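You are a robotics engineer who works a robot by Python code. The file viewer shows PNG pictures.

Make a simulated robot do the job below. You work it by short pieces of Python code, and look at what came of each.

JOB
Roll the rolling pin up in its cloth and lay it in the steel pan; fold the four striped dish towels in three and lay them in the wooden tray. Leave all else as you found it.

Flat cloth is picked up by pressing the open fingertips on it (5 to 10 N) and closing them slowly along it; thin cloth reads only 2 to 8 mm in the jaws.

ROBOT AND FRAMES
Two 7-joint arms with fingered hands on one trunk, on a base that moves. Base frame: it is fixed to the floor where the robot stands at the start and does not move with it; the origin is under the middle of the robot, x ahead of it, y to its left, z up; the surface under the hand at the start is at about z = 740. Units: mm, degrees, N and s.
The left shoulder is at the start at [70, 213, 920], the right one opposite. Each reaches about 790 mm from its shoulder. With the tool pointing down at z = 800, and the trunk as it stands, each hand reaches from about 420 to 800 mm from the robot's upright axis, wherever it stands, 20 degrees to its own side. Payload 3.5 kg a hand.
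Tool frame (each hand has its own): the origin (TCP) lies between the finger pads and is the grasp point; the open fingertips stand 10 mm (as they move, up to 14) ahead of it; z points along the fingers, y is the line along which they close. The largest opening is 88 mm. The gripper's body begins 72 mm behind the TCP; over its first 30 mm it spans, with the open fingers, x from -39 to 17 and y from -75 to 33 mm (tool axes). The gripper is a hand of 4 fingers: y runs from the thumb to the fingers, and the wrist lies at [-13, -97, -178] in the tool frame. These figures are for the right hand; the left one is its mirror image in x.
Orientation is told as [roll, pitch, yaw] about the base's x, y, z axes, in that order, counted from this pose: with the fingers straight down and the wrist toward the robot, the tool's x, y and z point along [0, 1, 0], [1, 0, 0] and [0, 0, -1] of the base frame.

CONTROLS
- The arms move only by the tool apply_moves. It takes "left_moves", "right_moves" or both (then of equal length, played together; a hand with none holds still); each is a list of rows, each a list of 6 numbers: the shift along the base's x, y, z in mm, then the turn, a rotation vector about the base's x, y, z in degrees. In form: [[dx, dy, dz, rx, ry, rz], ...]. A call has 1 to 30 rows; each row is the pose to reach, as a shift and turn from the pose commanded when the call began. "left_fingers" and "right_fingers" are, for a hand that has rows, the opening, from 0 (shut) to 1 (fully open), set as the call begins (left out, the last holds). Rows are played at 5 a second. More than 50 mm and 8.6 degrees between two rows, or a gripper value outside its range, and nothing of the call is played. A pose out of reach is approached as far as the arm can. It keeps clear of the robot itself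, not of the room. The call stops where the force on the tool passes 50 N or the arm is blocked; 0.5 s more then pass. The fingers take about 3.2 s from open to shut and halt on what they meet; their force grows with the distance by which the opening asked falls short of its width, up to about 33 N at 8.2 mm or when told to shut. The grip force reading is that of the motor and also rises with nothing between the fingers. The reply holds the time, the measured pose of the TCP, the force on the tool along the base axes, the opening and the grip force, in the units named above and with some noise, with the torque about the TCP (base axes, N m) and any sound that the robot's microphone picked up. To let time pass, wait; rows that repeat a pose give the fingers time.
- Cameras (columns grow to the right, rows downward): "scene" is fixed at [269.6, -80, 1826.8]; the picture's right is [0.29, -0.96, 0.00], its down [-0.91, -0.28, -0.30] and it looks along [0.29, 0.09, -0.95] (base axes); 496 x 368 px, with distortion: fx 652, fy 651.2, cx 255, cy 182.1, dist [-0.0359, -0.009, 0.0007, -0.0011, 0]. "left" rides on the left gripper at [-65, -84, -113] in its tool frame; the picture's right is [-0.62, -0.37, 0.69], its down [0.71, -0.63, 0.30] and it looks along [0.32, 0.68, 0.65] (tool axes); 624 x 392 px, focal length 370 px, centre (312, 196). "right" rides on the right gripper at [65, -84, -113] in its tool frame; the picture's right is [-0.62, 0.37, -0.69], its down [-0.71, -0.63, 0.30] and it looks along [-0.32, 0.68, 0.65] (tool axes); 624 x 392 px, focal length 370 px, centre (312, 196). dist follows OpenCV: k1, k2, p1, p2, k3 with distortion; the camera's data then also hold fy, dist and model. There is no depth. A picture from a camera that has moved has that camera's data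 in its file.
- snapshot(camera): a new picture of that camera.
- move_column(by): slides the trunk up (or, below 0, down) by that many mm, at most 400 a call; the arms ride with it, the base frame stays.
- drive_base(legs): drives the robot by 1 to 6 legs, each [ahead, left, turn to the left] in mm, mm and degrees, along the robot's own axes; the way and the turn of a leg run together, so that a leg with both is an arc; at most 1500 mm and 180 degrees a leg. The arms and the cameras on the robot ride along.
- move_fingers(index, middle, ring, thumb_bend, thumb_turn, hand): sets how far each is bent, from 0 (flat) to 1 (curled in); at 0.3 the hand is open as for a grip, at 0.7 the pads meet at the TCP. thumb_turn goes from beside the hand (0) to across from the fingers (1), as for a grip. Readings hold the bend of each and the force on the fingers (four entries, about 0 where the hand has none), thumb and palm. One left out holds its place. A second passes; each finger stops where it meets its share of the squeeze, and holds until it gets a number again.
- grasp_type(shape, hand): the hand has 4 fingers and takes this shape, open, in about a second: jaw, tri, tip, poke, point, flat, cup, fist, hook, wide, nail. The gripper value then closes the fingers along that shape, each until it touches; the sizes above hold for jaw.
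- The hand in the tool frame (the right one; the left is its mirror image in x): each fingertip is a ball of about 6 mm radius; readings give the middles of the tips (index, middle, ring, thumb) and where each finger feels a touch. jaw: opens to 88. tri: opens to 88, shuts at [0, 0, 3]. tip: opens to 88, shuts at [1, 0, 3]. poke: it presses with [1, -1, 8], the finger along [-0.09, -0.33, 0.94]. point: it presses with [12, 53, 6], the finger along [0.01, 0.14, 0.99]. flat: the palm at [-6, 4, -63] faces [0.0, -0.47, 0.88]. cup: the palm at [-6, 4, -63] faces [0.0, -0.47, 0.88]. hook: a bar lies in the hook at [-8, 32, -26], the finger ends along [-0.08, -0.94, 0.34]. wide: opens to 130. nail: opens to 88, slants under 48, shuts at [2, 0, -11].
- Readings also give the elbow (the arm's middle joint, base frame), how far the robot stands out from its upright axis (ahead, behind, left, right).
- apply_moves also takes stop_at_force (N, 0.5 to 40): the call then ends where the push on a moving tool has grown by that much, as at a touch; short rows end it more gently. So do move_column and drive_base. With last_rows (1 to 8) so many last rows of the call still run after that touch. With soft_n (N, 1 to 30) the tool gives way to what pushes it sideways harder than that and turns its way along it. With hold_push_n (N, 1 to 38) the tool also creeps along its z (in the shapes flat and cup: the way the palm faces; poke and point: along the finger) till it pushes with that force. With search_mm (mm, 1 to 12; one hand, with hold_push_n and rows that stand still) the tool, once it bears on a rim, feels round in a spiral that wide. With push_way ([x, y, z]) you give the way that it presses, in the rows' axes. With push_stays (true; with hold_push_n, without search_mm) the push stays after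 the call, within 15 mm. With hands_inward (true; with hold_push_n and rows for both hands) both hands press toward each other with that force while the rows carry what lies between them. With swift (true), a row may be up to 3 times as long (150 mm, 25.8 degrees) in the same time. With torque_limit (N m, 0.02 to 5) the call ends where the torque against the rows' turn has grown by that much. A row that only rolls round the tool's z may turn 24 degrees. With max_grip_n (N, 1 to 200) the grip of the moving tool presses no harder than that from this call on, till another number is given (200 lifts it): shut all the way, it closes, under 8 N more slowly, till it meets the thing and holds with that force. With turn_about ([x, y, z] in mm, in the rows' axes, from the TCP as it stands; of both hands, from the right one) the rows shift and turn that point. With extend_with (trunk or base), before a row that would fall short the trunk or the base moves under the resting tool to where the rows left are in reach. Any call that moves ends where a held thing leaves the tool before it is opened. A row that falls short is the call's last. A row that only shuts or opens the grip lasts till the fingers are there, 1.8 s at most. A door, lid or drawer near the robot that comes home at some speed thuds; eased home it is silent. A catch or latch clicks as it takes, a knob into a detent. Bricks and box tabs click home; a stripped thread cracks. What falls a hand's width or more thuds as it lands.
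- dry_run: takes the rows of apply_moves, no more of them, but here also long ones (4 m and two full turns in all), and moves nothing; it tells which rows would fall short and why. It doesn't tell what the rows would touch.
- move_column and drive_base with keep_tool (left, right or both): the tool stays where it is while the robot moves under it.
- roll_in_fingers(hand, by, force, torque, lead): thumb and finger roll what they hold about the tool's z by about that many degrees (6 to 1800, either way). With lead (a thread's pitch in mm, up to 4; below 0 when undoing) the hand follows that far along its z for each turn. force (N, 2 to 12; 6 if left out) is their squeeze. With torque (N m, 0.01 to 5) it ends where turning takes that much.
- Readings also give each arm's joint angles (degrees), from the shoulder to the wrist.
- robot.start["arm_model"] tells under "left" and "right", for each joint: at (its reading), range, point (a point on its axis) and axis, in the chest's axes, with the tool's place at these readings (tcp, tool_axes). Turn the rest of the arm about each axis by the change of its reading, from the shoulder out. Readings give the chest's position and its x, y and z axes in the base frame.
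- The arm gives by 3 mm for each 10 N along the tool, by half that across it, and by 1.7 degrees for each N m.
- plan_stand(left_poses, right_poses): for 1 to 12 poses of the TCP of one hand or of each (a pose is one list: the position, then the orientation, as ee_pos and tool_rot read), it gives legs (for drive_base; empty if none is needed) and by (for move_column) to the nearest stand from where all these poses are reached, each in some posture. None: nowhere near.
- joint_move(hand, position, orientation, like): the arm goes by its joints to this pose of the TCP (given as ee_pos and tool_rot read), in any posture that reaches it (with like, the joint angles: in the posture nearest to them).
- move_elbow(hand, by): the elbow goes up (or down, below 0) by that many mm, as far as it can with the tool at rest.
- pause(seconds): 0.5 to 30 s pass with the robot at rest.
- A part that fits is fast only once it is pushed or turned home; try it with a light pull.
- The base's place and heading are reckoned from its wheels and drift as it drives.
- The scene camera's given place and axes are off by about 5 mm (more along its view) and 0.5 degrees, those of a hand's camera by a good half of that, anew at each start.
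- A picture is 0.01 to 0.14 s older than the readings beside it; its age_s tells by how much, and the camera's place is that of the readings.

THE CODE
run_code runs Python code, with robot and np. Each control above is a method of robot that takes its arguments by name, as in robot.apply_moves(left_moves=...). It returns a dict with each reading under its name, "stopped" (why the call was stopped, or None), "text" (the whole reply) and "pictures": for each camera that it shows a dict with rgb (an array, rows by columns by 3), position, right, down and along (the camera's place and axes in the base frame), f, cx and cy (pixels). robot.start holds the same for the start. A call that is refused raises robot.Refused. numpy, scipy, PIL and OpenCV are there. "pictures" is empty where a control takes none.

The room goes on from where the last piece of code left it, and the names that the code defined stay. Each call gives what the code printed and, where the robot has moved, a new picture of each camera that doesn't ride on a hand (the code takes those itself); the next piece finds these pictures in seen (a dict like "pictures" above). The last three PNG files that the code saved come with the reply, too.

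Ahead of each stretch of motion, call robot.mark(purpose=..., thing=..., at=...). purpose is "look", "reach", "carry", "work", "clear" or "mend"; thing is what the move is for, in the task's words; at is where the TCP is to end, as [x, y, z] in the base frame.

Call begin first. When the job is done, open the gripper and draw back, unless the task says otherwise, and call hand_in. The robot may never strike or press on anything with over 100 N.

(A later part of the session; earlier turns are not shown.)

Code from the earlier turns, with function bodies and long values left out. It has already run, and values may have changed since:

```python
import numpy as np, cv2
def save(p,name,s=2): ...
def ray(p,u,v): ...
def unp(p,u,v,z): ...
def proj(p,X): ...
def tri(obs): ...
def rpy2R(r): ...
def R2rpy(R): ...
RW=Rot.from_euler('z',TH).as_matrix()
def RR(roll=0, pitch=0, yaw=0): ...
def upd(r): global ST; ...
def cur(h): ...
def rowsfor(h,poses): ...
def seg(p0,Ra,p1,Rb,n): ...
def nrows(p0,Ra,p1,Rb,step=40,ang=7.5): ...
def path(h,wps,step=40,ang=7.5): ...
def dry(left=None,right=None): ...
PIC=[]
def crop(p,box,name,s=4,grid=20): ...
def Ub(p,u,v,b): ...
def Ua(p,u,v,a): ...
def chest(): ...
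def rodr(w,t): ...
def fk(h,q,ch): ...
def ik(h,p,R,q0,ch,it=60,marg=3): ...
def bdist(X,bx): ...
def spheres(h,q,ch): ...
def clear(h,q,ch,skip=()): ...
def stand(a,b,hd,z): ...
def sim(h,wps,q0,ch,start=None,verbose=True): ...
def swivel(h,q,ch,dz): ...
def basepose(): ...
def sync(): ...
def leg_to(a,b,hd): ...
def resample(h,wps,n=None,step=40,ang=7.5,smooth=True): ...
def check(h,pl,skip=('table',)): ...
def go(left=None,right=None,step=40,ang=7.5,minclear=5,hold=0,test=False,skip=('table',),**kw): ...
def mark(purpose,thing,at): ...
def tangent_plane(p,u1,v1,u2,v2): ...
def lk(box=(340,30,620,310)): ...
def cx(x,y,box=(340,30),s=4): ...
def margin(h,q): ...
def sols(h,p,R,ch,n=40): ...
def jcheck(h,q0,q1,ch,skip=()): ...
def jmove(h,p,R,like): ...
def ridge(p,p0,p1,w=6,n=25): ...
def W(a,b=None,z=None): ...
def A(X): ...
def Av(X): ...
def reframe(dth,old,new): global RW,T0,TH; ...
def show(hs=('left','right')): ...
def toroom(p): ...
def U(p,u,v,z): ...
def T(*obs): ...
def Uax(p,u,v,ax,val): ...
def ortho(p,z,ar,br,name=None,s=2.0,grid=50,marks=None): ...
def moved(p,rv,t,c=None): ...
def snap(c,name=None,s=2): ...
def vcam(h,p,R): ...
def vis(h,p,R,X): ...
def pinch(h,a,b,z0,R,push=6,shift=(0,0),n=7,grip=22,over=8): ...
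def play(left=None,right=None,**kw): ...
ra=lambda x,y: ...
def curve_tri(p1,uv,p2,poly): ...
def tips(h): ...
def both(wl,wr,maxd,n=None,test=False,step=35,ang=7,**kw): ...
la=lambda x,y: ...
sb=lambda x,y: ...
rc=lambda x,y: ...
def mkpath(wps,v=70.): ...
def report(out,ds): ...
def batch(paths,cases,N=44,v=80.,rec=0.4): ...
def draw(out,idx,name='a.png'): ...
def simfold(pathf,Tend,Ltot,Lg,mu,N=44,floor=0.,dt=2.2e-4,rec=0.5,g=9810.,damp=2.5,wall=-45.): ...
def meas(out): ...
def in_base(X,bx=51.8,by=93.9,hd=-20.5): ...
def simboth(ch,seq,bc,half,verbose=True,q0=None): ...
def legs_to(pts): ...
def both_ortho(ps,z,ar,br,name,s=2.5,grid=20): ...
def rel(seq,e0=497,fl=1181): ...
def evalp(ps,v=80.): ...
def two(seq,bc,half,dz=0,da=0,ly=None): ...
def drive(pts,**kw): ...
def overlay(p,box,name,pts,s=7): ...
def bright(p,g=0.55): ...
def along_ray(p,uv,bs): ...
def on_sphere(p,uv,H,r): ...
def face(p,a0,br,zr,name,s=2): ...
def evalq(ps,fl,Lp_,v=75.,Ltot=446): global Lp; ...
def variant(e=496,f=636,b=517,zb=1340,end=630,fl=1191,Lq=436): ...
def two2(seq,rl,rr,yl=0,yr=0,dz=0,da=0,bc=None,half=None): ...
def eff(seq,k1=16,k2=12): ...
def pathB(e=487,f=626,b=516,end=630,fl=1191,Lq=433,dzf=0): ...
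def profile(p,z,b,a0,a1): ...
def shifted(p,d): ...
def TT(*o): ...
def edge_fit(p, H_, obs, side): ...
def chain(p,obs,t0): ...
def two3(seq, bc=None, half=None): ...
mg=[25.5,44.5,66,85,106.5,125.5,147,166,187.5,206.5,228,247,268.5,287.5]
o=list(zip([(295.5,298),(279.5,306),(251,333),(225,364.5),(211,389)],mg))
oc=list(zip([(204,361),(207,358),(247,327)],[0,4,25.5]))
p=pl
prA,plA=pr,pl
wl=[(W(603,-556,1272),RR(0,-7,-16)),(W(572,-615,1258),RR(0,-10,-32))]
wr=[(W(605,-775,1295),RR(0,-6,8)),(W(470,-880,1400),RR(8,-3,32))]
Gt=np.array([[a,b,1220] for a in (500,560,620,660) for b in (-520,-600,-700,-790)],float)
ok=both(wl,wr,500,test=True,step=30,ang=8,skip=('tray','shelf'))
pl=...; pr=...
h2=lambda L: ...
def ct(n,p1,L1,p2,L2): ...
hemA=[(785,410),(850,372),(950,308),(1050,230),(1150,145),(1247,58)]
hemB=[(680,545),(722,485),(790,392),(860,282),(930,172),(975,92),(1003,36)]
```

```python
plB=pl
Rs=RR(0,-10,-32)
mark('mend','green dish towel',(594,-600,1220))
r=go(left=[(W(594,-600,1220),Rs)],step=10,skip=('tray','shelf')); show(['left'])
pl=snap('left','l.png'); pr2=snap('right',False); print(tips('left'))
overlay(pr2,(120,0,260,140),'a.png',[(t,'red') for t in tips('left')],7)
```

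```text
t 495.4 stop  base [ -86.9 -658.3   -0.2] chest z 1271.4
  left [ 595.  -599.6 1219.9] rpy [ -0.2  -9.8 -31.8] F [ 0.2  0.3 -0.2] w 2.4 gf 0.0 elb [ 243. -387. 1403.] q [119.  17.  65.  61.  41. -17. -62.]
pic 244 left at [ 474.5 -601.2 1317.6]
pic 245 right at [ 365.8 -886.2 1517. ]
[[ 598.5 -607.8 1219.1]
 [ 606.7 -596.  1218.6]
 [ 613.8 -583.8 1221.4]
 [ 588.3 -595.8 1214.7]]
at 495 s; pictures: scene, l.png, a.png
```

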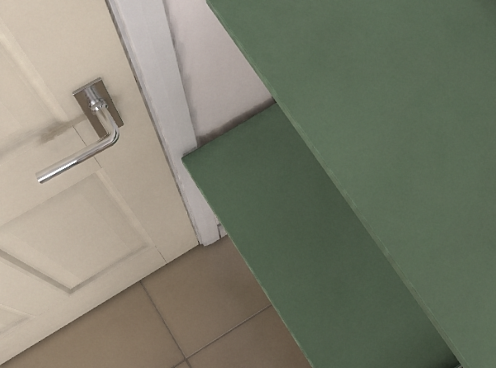

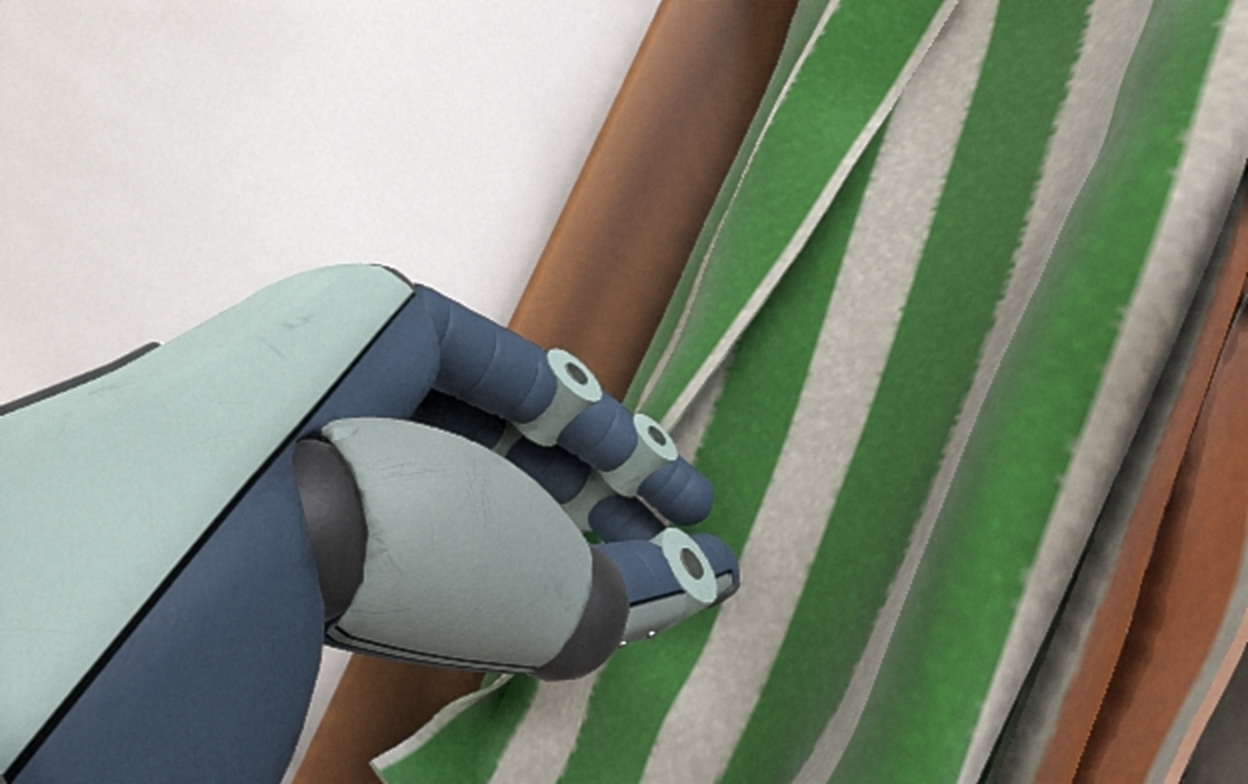

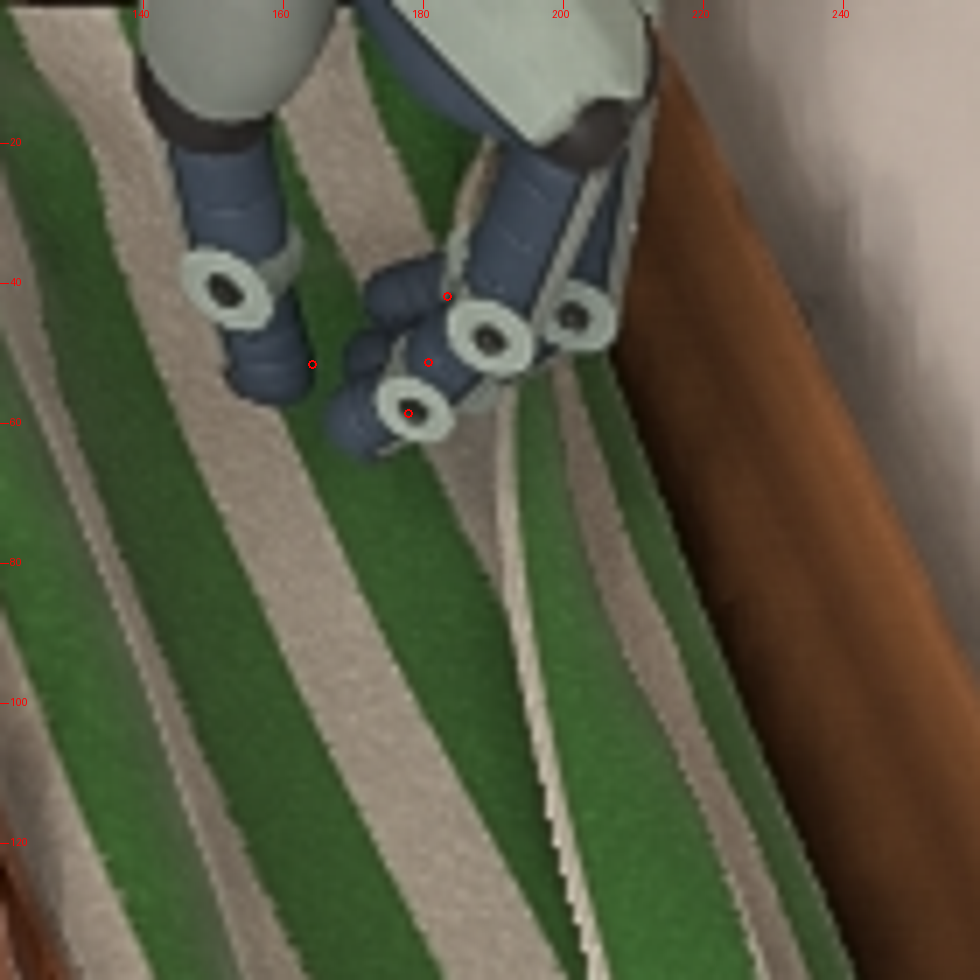

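```python
hemC=[(668,430),(720,360),(800,245),(880,130),(958,0)]
ct('hem',plA,[(900,340),(950,308),(1050,230),(1150,145),(1247,58)],pl,hemC)
ct('m44',plA,[(770,597),(850,490),(935,375),(1010,268)],pl,[(560,783),(592,690),(640,590),(697,455),(730,360)])
ct('m66',plA,[(830,650),(930,540),(1040,410),(1140,262),(1247,100)],pl,[(640,783),(690,680),(740,575),(790,420),(845,260),(890,120)])
ct('m85',plA,[(900,690),(1040,555),(1150,400),(1247,268)],pl,[(730,783),(790,620),(860,430),(920,260),(965,120),(997,0)])
print('left corner',TT((plA,302,268),(pl,185,381)))
print('rim', [np.round(U(pl,*uv,1234)).tolist() for uv in ((331,0),(255,163))], [np.round(U(plA,*uv,1234)).tolist() for uv in ((432,0),(312,180))])
```

```text
hem [([644, -610, 1189], np.float64(28.3)), ([622, -620, 1208], np.float64(5.3)), ([612, -644, 1209], np.float64(0.1)), ([608, -668, 1206], np.float64(0.5)), ([605, -692, 1202], np.float64(0.2))]
m44 [([619, -536, 1199], np.float64(0.4)), ([619, -571, 1201], np.float64(0.2)), ([622, -606, 1197], np.float64(0.1)), ([624, -637, 1197], np.float64(0.1))]
m66 [([603, -536, 1189], np.float64(23.9)), ([598, -573, 1193], np.float64(0.4)), ([597, -611, 1193], np.float64(0.1)), ([601, -649, 1193], np.float64(0.3)), ([606, -690, 1191], np.float64(0.2))]
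m85 [([590, -538, 1176], np.float64(39.7)), ([577, -586, 1195], np.float64(0.3)), ([582, -624, 1189], np.float64(0.2)), ([586, -657, 1186], np.float64(0.0))]
left corner ([647.1, -522.4, 1232.9], np.float64(2.6))
rim [[682.0, -755.0, 1234.0], [681.0, -637.0, 1234.0]] [[685.0, -679.0, 1234.0], [684.0, -562.0, 1234.0]]
at 495 s; pictures: none, as the robot has not moved
```

```python
Rs=RR(0,-33,-40); Q=RW.T@Rs; off=np.array([0,-33,1.5])
tp=lambda a,b,z:(W(np.array([a,b,z],float)-Q@off),Rs)
path=[(600,-602,1210),(622,-618,1208),(640,-650,1213),(642,-700,1213),(642,-770,1213),(648,-778,1240)]
for P in path: 
    c=A(tp(*P)[0]); print(P,np.round(c),'index',np.round(c+Q@[-5,33,3]),'ring',np.round(c+Q@[23,33,0]))
ok=go(left=[tp(*P) for P in path],test=True,step=10,skip=('tray','shelf'))
if ok:
    mark('mend','green dish towel',A(tp(*path[0])[0]))
    r=go(left=[tp(*path[0])],step=4,ang=3,skip=('tray','shelf'),left_fingers=0.6); show(['left']); print(tips('left'))
    pl=snap('left','l.png'); pr2=snap('right',False); crop(pr2,(100,0,320,250),'a.png',4)
```

```text
(600, -602, 1210) [ 621. -619. 1229.] index [ 640. -642. 1245.] ring [ 657. -619. 1247.]
(622, -618, 1208) [ 643. -635. 1227.] index [ 662. -658. 1243.] ring [ 679. -635. 1245.]
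(640, -650, 1213) [ 661. -667. 1232.] index [ 680. -690. 1248.] ring [ 697. -667. 1250.]
(642, -700, 1213) [ 663. -717. 1232.] index [ 682. -740. 1248.] ring [ 699. -717. 1250.]
(642, -770, 1213) [ 663. -787. 1232.] index [ 682. -810. 1248.] ring [ 699. -787. 1250.]
(648, -778, 1240) [ 669. -795. 1259.] index [ 688. -818. 1275.] ring [ 705. -795. 1277.]
check left 25 rows (np.float64(10.955735234325797), (44, 'trayB', 'palm'), array([107., -16.,  38.,  20.,  -0., -22., -33.]))
left hand would fall short: row 23, 24, 25 (row 23: the arm is stretched; short by 8.0 mm and 0.0 degrees; no clear posture reaches the last pose from here; it does with the base 100.0 mm ahead and 0.0 to the left; with extend_with the robot looks for a place from which the rows are in reach)
at 495 s; pictures: scene
```

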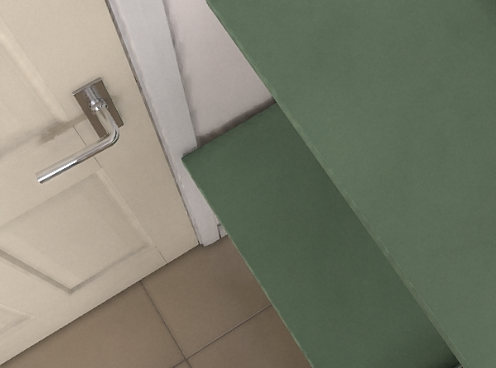

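```python
for rpy in ((0,-35,-50),(-10,-35,-42),(-8,-38,-48),(0,-40,-50)):
    Rs=RR(*rpy); Q=RW.T@Rs
    c=A(tp(*path[4])[0]); print(rpy,np.round(c),'index',np.round(c+Q@[-5,33,3]),'ring',np.round(c+Q@[23,33,0]))
    print(go(left=[tp(*P) for P in path],test=True,step=10,skip=('tray','shelf')))
```

```text
(0, -35, -50) [ 659. -790. 1233.] index [ 673. -815. 1250.] ring [ 694. -796. 1252.]
check left 26 rows (np.float64(18.717278339920416), (39, 'trayB', 'palm'), array([104., -11.,  54.,  20.,  -0., -28., -52.]))
left hand would fall short: row 21, 22, 23, 24, 25, 26 (row 21: the arm is stretched; short by 10.0 mm and 0.0 degrees; no clear posture reaches the last pose from here; it does with the base 100.0 mm ahead and 0.0 to the left; with extend_with the robot looks for a place from which the rows are in reach)
False
(-10, -35, -42) [ 662. -787. 1233.] index [ 679. -810. 1250.] ring [ 699. -790. 1249.]
check left 26 rows (np.float64(21.092817292774495), (33, 'trayB', 'palm'), array([103., -10.,  56.,  20.,  -0., -28., -46.]))
left hand would fall short: row 20, 21, 22, 23, 24, 25, 26 (row 20: the arm is stretched; short by 10.0 mm and 0.0 degrees; no clear posture reaches the last pose from here; it does with the base 100.0 mm ahead and 0.0 to the left; with extend_with the robot looks for a place from which the rows are in reach)
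False
(-8, -38, -48) [ 659. -789. 1234.] index [ 673. -812. 1253.] ring [ 695. -794. 1252.]
check left 26 rows (np.float64(22.534732894533292), (30, 'trayL', 'w6'), array([101.,  -9.,  64.,  20.,  -0., -30., -56.]))
left hand would fall short: row 19, 20, 21, 22, 23, 24, 25, 26 (row 19: the arm is stretched; short by 11.0 mm and 0.0 degrees; no clear posture reaches the last pose from here; it does with the base 100.0 mm ahead and 0.0 to the left; with extend_with the robot looks for a place from which the rows are in reach)
False
(0, -40, -50) [ 658. -789. 1235.] index [ 671. -813. 1254.] ring [ 691. -793. 1257.]
check left 26 rows (np.float64(10.238178469465332), (28, 'trayL', 'w6'), array([102., -10.,  61.,  20.,  -0., -25., -60.]))
left hand would fall short: row 24, 25, 26 (row 24: the arm is stretched; short by 9.0 mm and 0.0 degrees; no clear posture reaches the last pose from here; it does with the base 100.0 mm ahead and 0.0 to the left; with extend_with the robot looks for a place from which the rows are in reach)
False
at 495 s; pictures: scene
```

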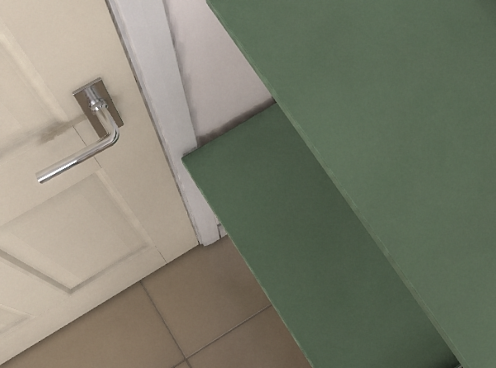

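```python
path=[(600,-602,1210),(622,-618,1208),(640,-650,1213),(642,-700,1213),(642,-765,1213),(640,-765,1245)]
for rpy in ((0,-42,-30),(0,-40,-36),(6,-40,-32),(0,-38,-28)):
    Rs=RR(*rpy); Q=RW.T@Rs
    c=A(tp(*path[4])[0]); print(rpy,np.round(c),'index',np.round(c+Q@[-5,33,3]),'ring',np.round(c+Q@[23,33,0]),'thumb base',np.round(A(tp(*path[0])[0])+Q@[0,-75,-85]),'cam',np.round(A(tp(*path[1])[0])+Q@[-65,-84,-113]))
    print(go(left=[tp(*P) for P in path],test=True,step=10,skip=('shelf',)))
```

```text
(0, -42, -30) [ 662. -777. 1236.] index [ 683. -794. 1256.] ring [ 695. -769. 1258.] thumb base [ 523. -557. 1246.] cam [ 490. -617. 1259.]
check left 26 rows (np.float64(0.2843677141292422), (8, 'tray', 'cam'), array([106.,  -2.,  74.,  45.,  16.,   9., -64.]))
True
(0, -40, -36) [ 662. -779. 1235.] index [ 681. -799. 1254.] ring [ 696. -776. 1257.] thumb base [ 529. -550. 1249.] cam [ 493. -604. 1263.]
check left 26 rows (np.float64(0.2897735115224045), (12, 'tray', 'cam'), array([105.,  -3.,  73.,  39.,  15.,  -1., -66.]))
True
(6, -40, -32) [ 663. -778. 1235.] index [ 683. -797. 1254.] ring [ 695. -771. 1258.] thumb base [ 521. -563. 1249.] cam [ 490. -626. 1257.]
check left 26 rows (np.float64(0.2977644319015841), (7, 'tray', 'cam'), array([108.,  -5.,  72.,  42.,  20.,  10., -65.]))
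True
(0, -38, -28) [ 664. -777. 1234.] index [ 686. -794. 1252.] ring [ 698. -769. 1255.] thumb base [ 524. -561. 1252.] cam [ 494. -623. 1267.]
check left 25 rows (np.float64(0.2994898376325964), (15, 'tray', 'cam'), array([107.,  -7.,  72.,  38.,  22.,   6., -61.]))
True
at 495 s; pictures: scene
```

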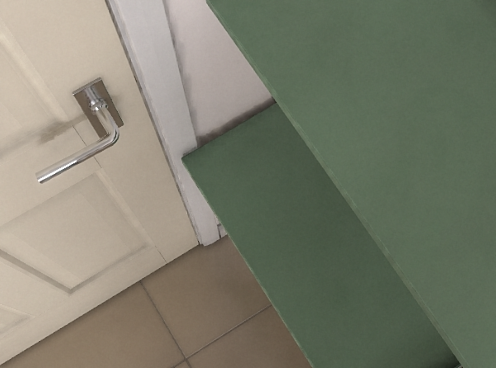

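```python
def tp(a,b,z,pi,yw=-30):
    R=RR(0,pi,yw); return (W(np.array([a,b,z],float)-(RW.T@R)@off),R)
path=[(600,-602,1210,-28),(622,-618,1208,-31),(640,-650,1213,-36),(642,-700,1213,-37),(642,-765,1213,-38),(640,-765,1245,-38)]
ok=go(left=[tp(*P) for P in path],test=True,step=10,skip=('shelf',))
if ok:
    mark('mend','green dish towel',A(tp(*path[0])[0]))
    r=go(left=[tp(*path[0])],step=4,ang=2.5,skip=('shelf',),left_fingers=0.6); show(['left']); print(tips('left'))
    pl=snap('left','l.png'); pr2=snap('right',False); crop(pr2,(100,0,320,250),'a.png',4)
```

```text
check left 25 rows (np.float64(0.2968549653117063), (35, 'tray', 'cam'), array([107.,  -6.,  72.,  38.,  20.,   3., -62.]))
t 497.6 stop  base [ -86.9 -658.3   -0.2] chest z 1271.4
  left [ 624.4 -615.3 1226.9] rpy [  0.1 -28.1 -30.3] F [ 0.   0.3 -0.2] w 53.0 gf 0.0 elb [ 245. -351. 1376.] q [114.  24.  68.  72.  24.   2. -62.]
[[ 647.5 -634.  1239.2]
 [ 654.4 -622.9 1238.6]
 [ 661.  -610.8 1241.7]
 [ 600.9 -600.9 1209. ]]
pic 246 left at [ 482.1 -607.8 1287.4]
pic 247 right at [ 365.4 -886.  1517.1]
at 498 s; pictures: scene, l.png, a.png
```

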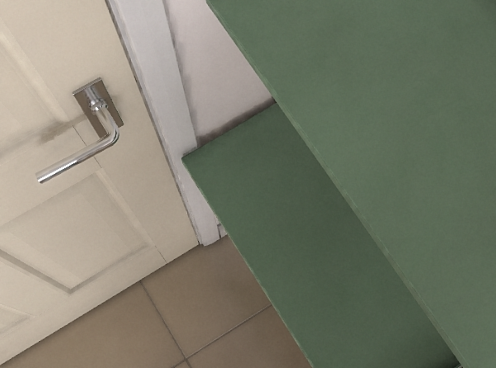

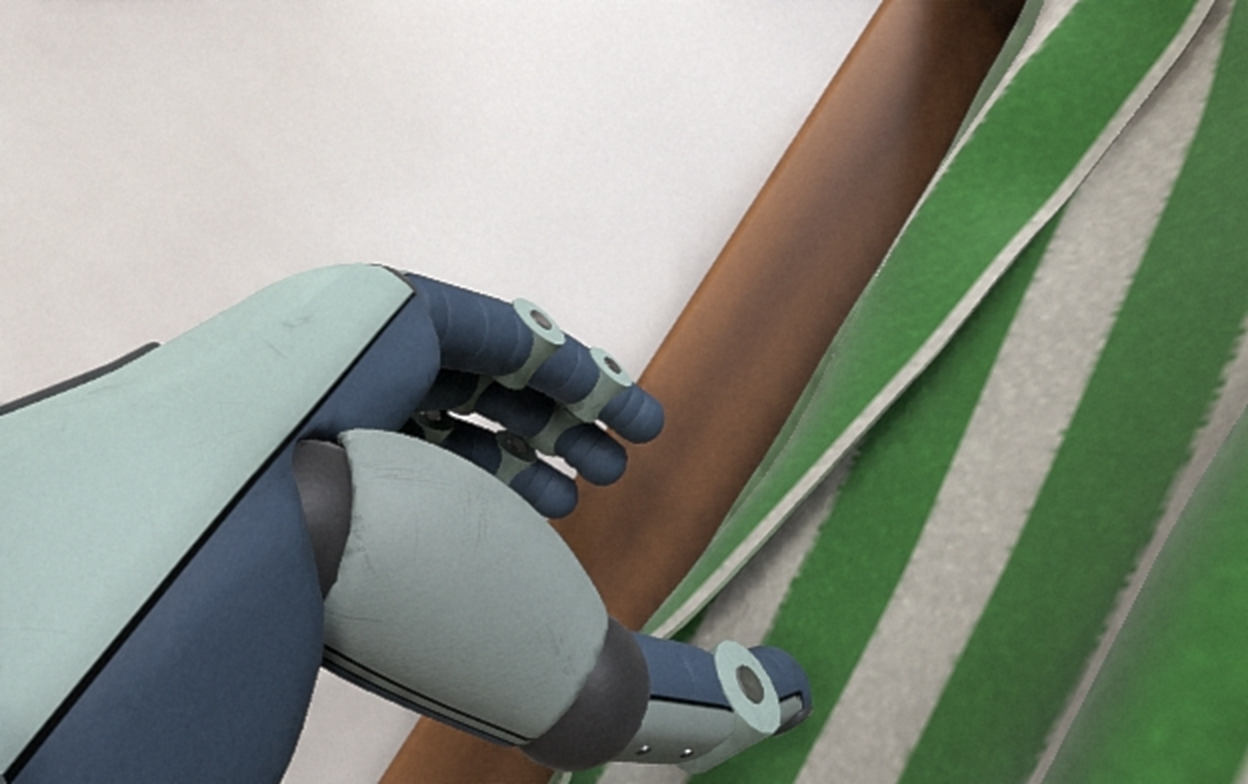

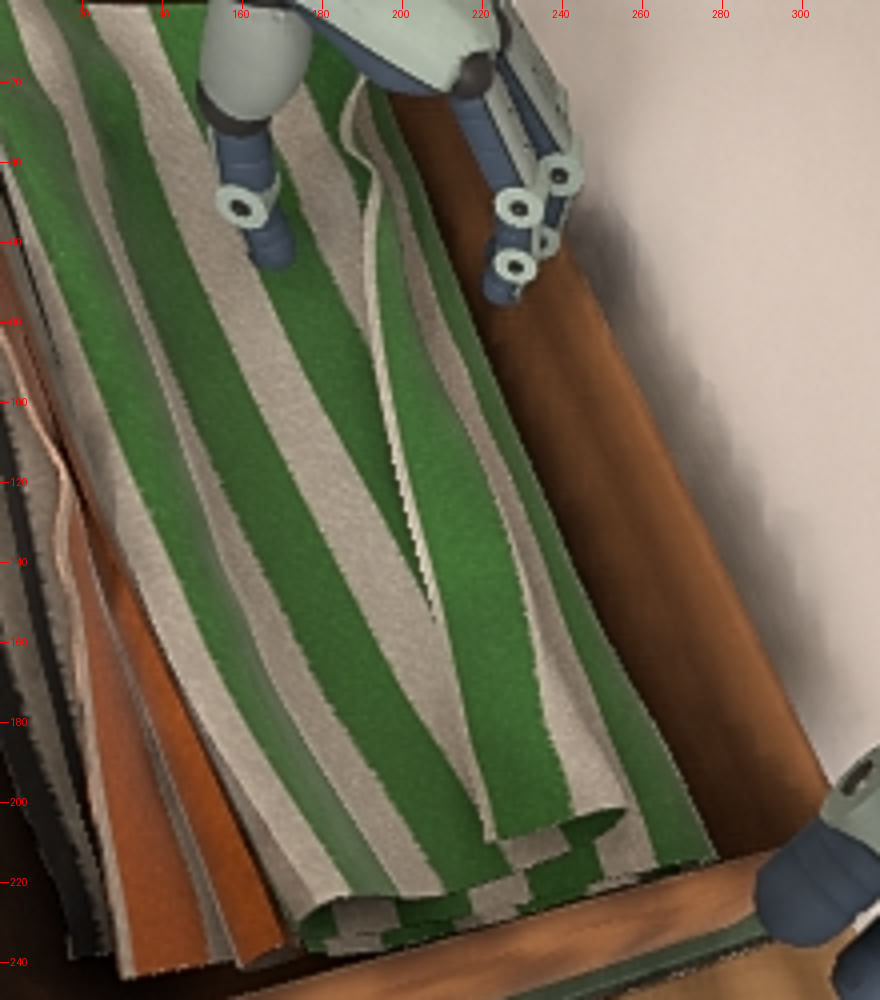

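```python
hemD=[(662,640),(740,572),(830,470),(930,362),(1050,222),(1140,112),(1213,5)]
ct('hem',plA,[(770,440),(800,400),(850,372),(900,340),(950,308),(1050,230),(1150,145),(1247,58)],pl,hemD)
ct('m44',plA,[(850,490),(935,375),(1010,268)],pl,[(690,783),(765,645),(800,570),(845,475),(865,440)])
ct('m66',plA,[(930,540),(1040,410),(1140,262),(1247,100)],pl,[(800,783),(860,660),(920,530),(990,360),(1060,210)])
ct('F1',plA,[(730,430),(850,275),(970,130),(1090,0)],PIC[244],[(625,400),(670,300),(720,190),(770,75),(800,0)])
```

```text
hem [([659, -566, 1191], np.float64(59.9)), ([654, -581, 1196], np.float64(29.2)), ([634, -595, 1209], np.float64(2.5)), ([628, -608, 1208], np.float64(0.2)), ([623, -621, 1206], np.float64(0.3)), ([615, -646, 1206], np.float64(0.5)), ([611, -671, 1201], np.float64(0.6)), ([607, -694, 1199], np.float64(0.4))]
m44 [([627, -570, 1189], np.float64(13.2)), ([626, -607, 1191], np.float64(0.5)), ([626, -638, 1194], np.float64(0.4))]
m66 [([605, -572, 1182], np.float64(49.6)), ([599, -612, 1191], np.float64(0.3)), ([602, -650, 1191], np.float64(0.6)), ([605, -689, 1193], np.float64(0.7))]
F1 [([736, -548, 1132], np.float64(115.0)), ([679, -621, 1185], np.float64(19.4)), ([658, -667, 1200], np.float64(0.4)), ([641, -698, 1210], np.float64(0.4))]
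at 498 s; pictures: none, as the robot has not moved
```

```python
path=[(620,-596,1204,-30),(634,-610,1205,-33),(641,-640,1208,-35),(642,-690,1209,-36)]
mark('mend','green dish towel',A(tp(*path[-1])[0]))
r=go(left=[tp(*P) for P in path],step=9,ang=2.5,skip=('shelf',)); show(['left']); print(tips('left'))
pl=snap('left','l.png'); pr2=snap('right',False); crop(pr2,(60,0,320,250),'a.png',4)
```

```text
t 500.9 stop  base [ -86.9 -658.3   -0.2] chest z 1270.6
  left [ 664.8 -703.3 1230.1] rpy [ -0.1 -35.9 -30.1] F [-0.1  0.4 -0.2] w 53.4 gf 0.0 elb [ 270. -430. 1347.] q [107.   9.  70.  54.  17.   5. -63.]
[[ 686.2 -721.  1246.3]
 [ 693.2 -709.9 1245.7]
 [ 699.5 -697.5 1248.7]
 [ 643.6 -690.3 1208.7]]
pic 248 left at [ 516.2 -692.3 1272.9]
pic 249 right at [ 365.2 -886.7 1517. ]
at 501 s; pictures: scene, l.png, a.png
```

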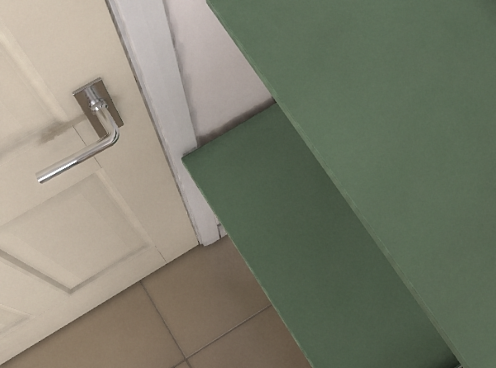

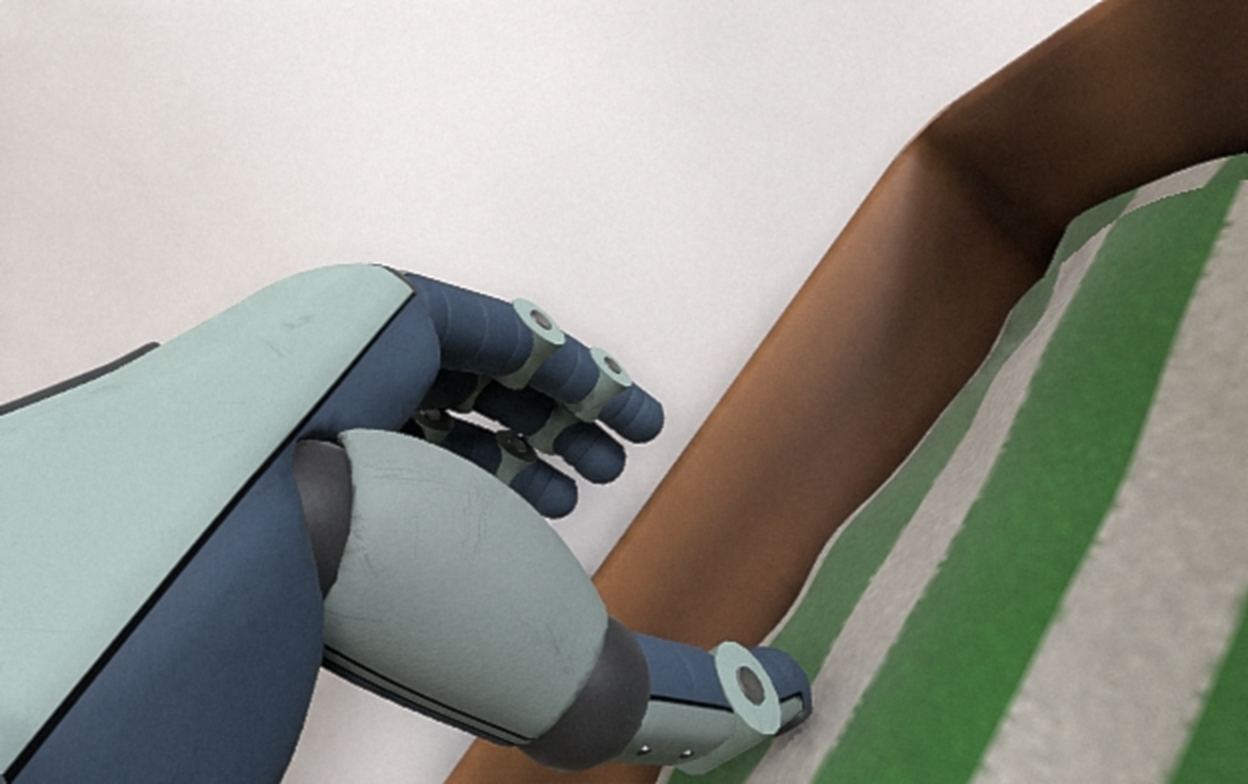

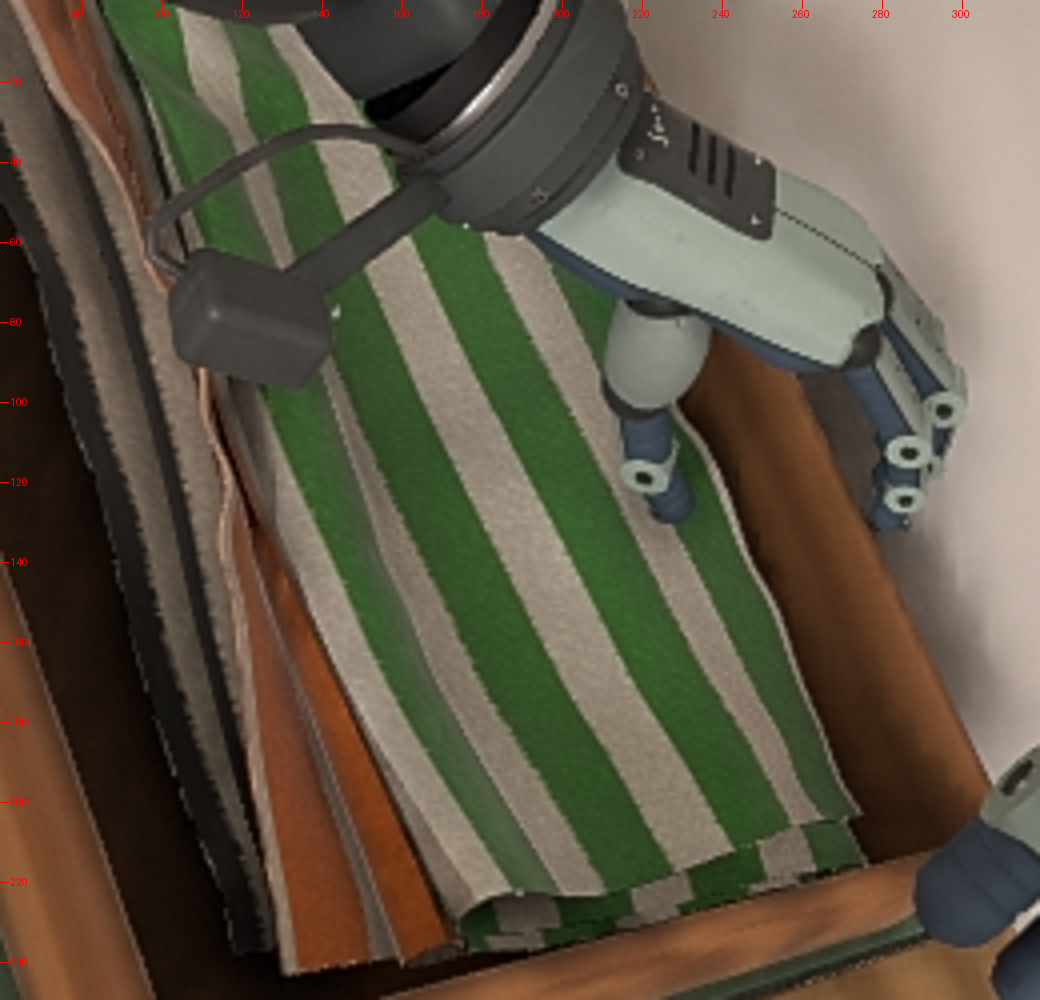

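```python
w=[(W(655,-698,1275),RR(0,-32,-30)),(W(560,-580,1360),RR(0,-12,-30)),(W(480,-490,1400),RR(0,-3,-30))]
ok=go(left=w,test=True,step=35,skip=('shelf',))
if ok:
    mark('clear','green dish towel',(480,-490,1400))
    r=go(left=w,step=35,skip=('shelf',)); show()
    pl=snap('left','l.png'); pr=snap('right','r.png'); both_ortho([pl,pr],1200,(440,710),(-840,-440),'o.png',2.4)
```

```text
check left 10 rows (np.float64(0.07689772191897087), (71, 'tray', 'cam'), array([146.,  23.,  61.,  58.,  68., -41., -73.]))
t 504.0 stop  base [ -86.9 -658.3   -0.2] chest z 1271.1
  left [ 479.9 -490.1 1400.3] rpy [ -0.1  -3.1 -30. ] F [ 0.2  0.4 -0.2] w 53.4 gf 0.0 elb [ 152. -355. 1498.] q [146.  23.  60.  59.  68. -42. -72.]
  right [ 468.2 -879.  1400.7] rpy [ 8.  -3.2 31.7] F [-0.1 -0.2  0.2] w 30.9 gf 0.0 elb [ 136. -989. 1495.] q [149.  27.  48.  58.  59. -57. -72.]
pic 250 left at [ 369.9 -501.5 1509.3]
pic 251 right at [ 364.9 -885.7 1517.2]
at 504 s; pictures: scene, l.png, r.png, o.png
```

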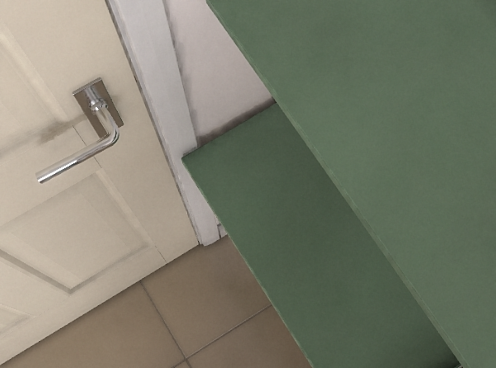

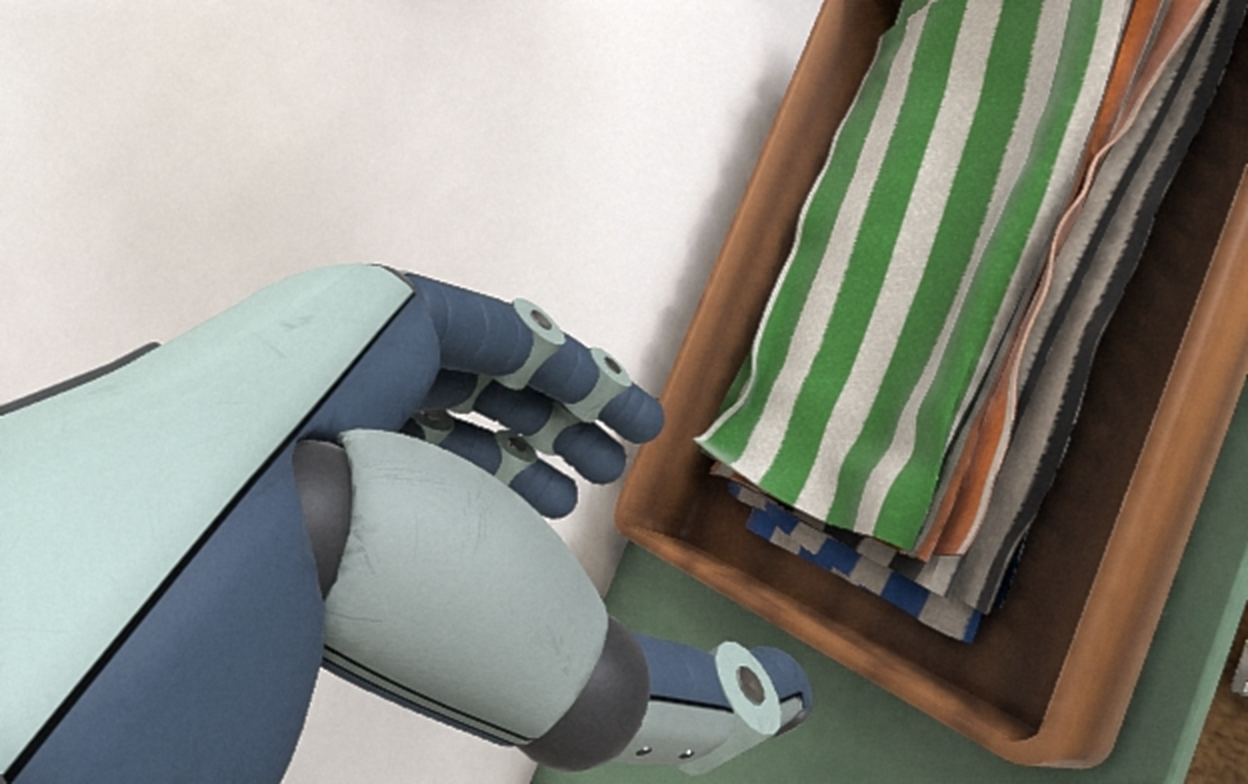

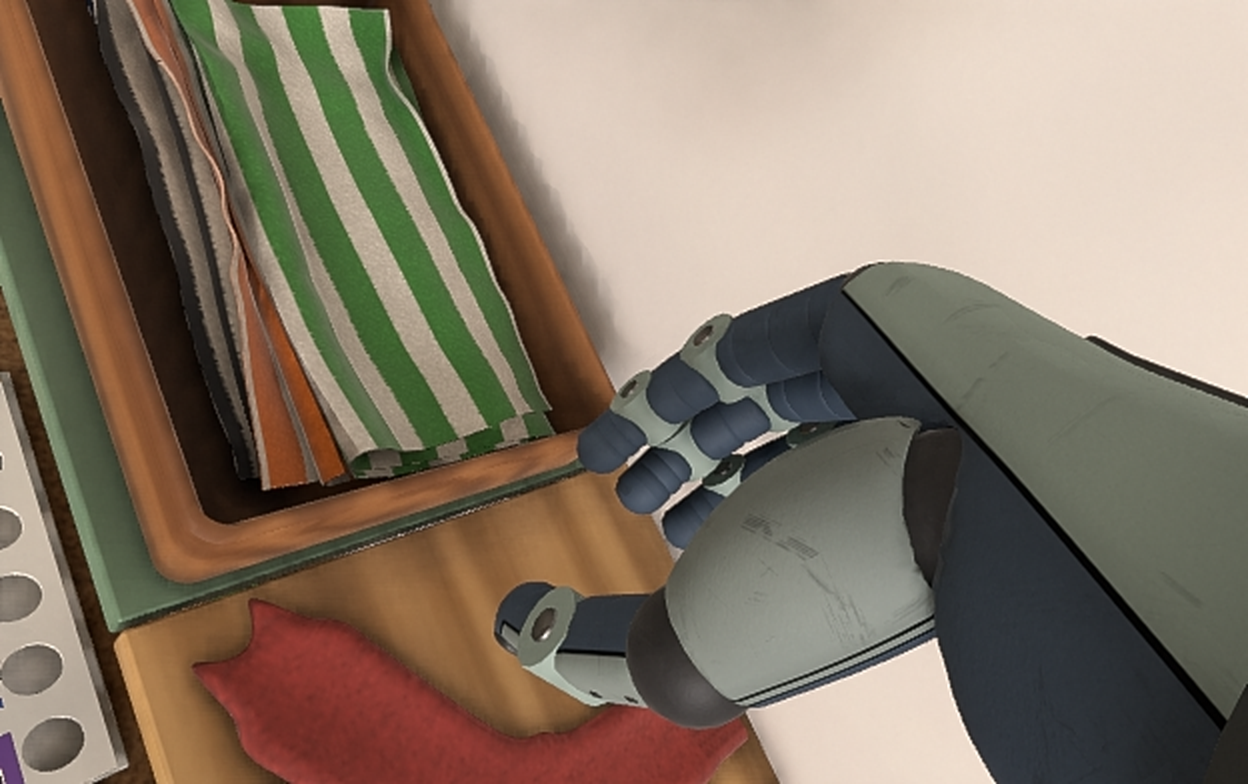

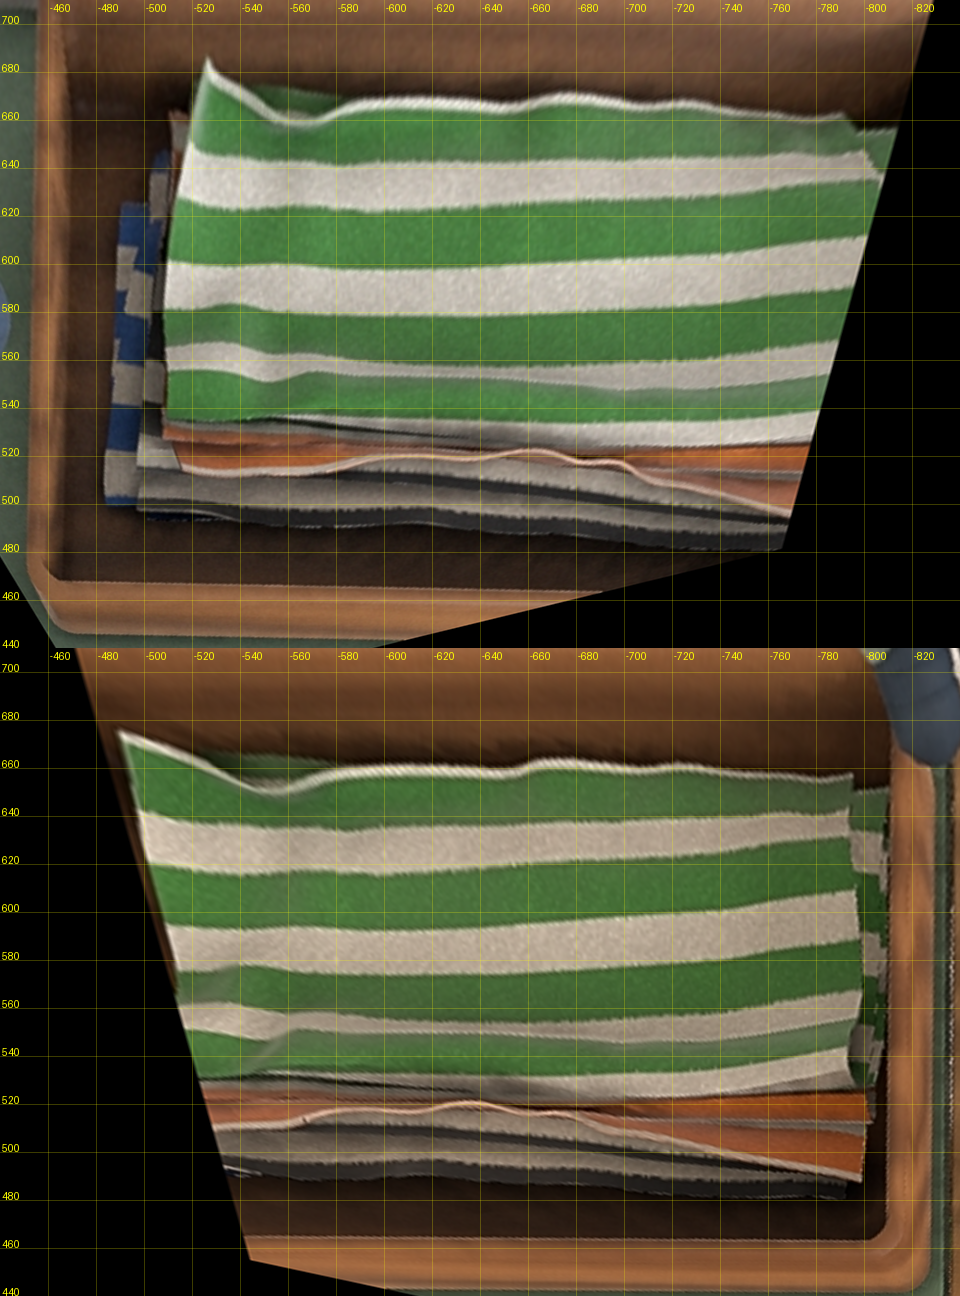

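Request:
hand_in()

```text
Handed in.
```

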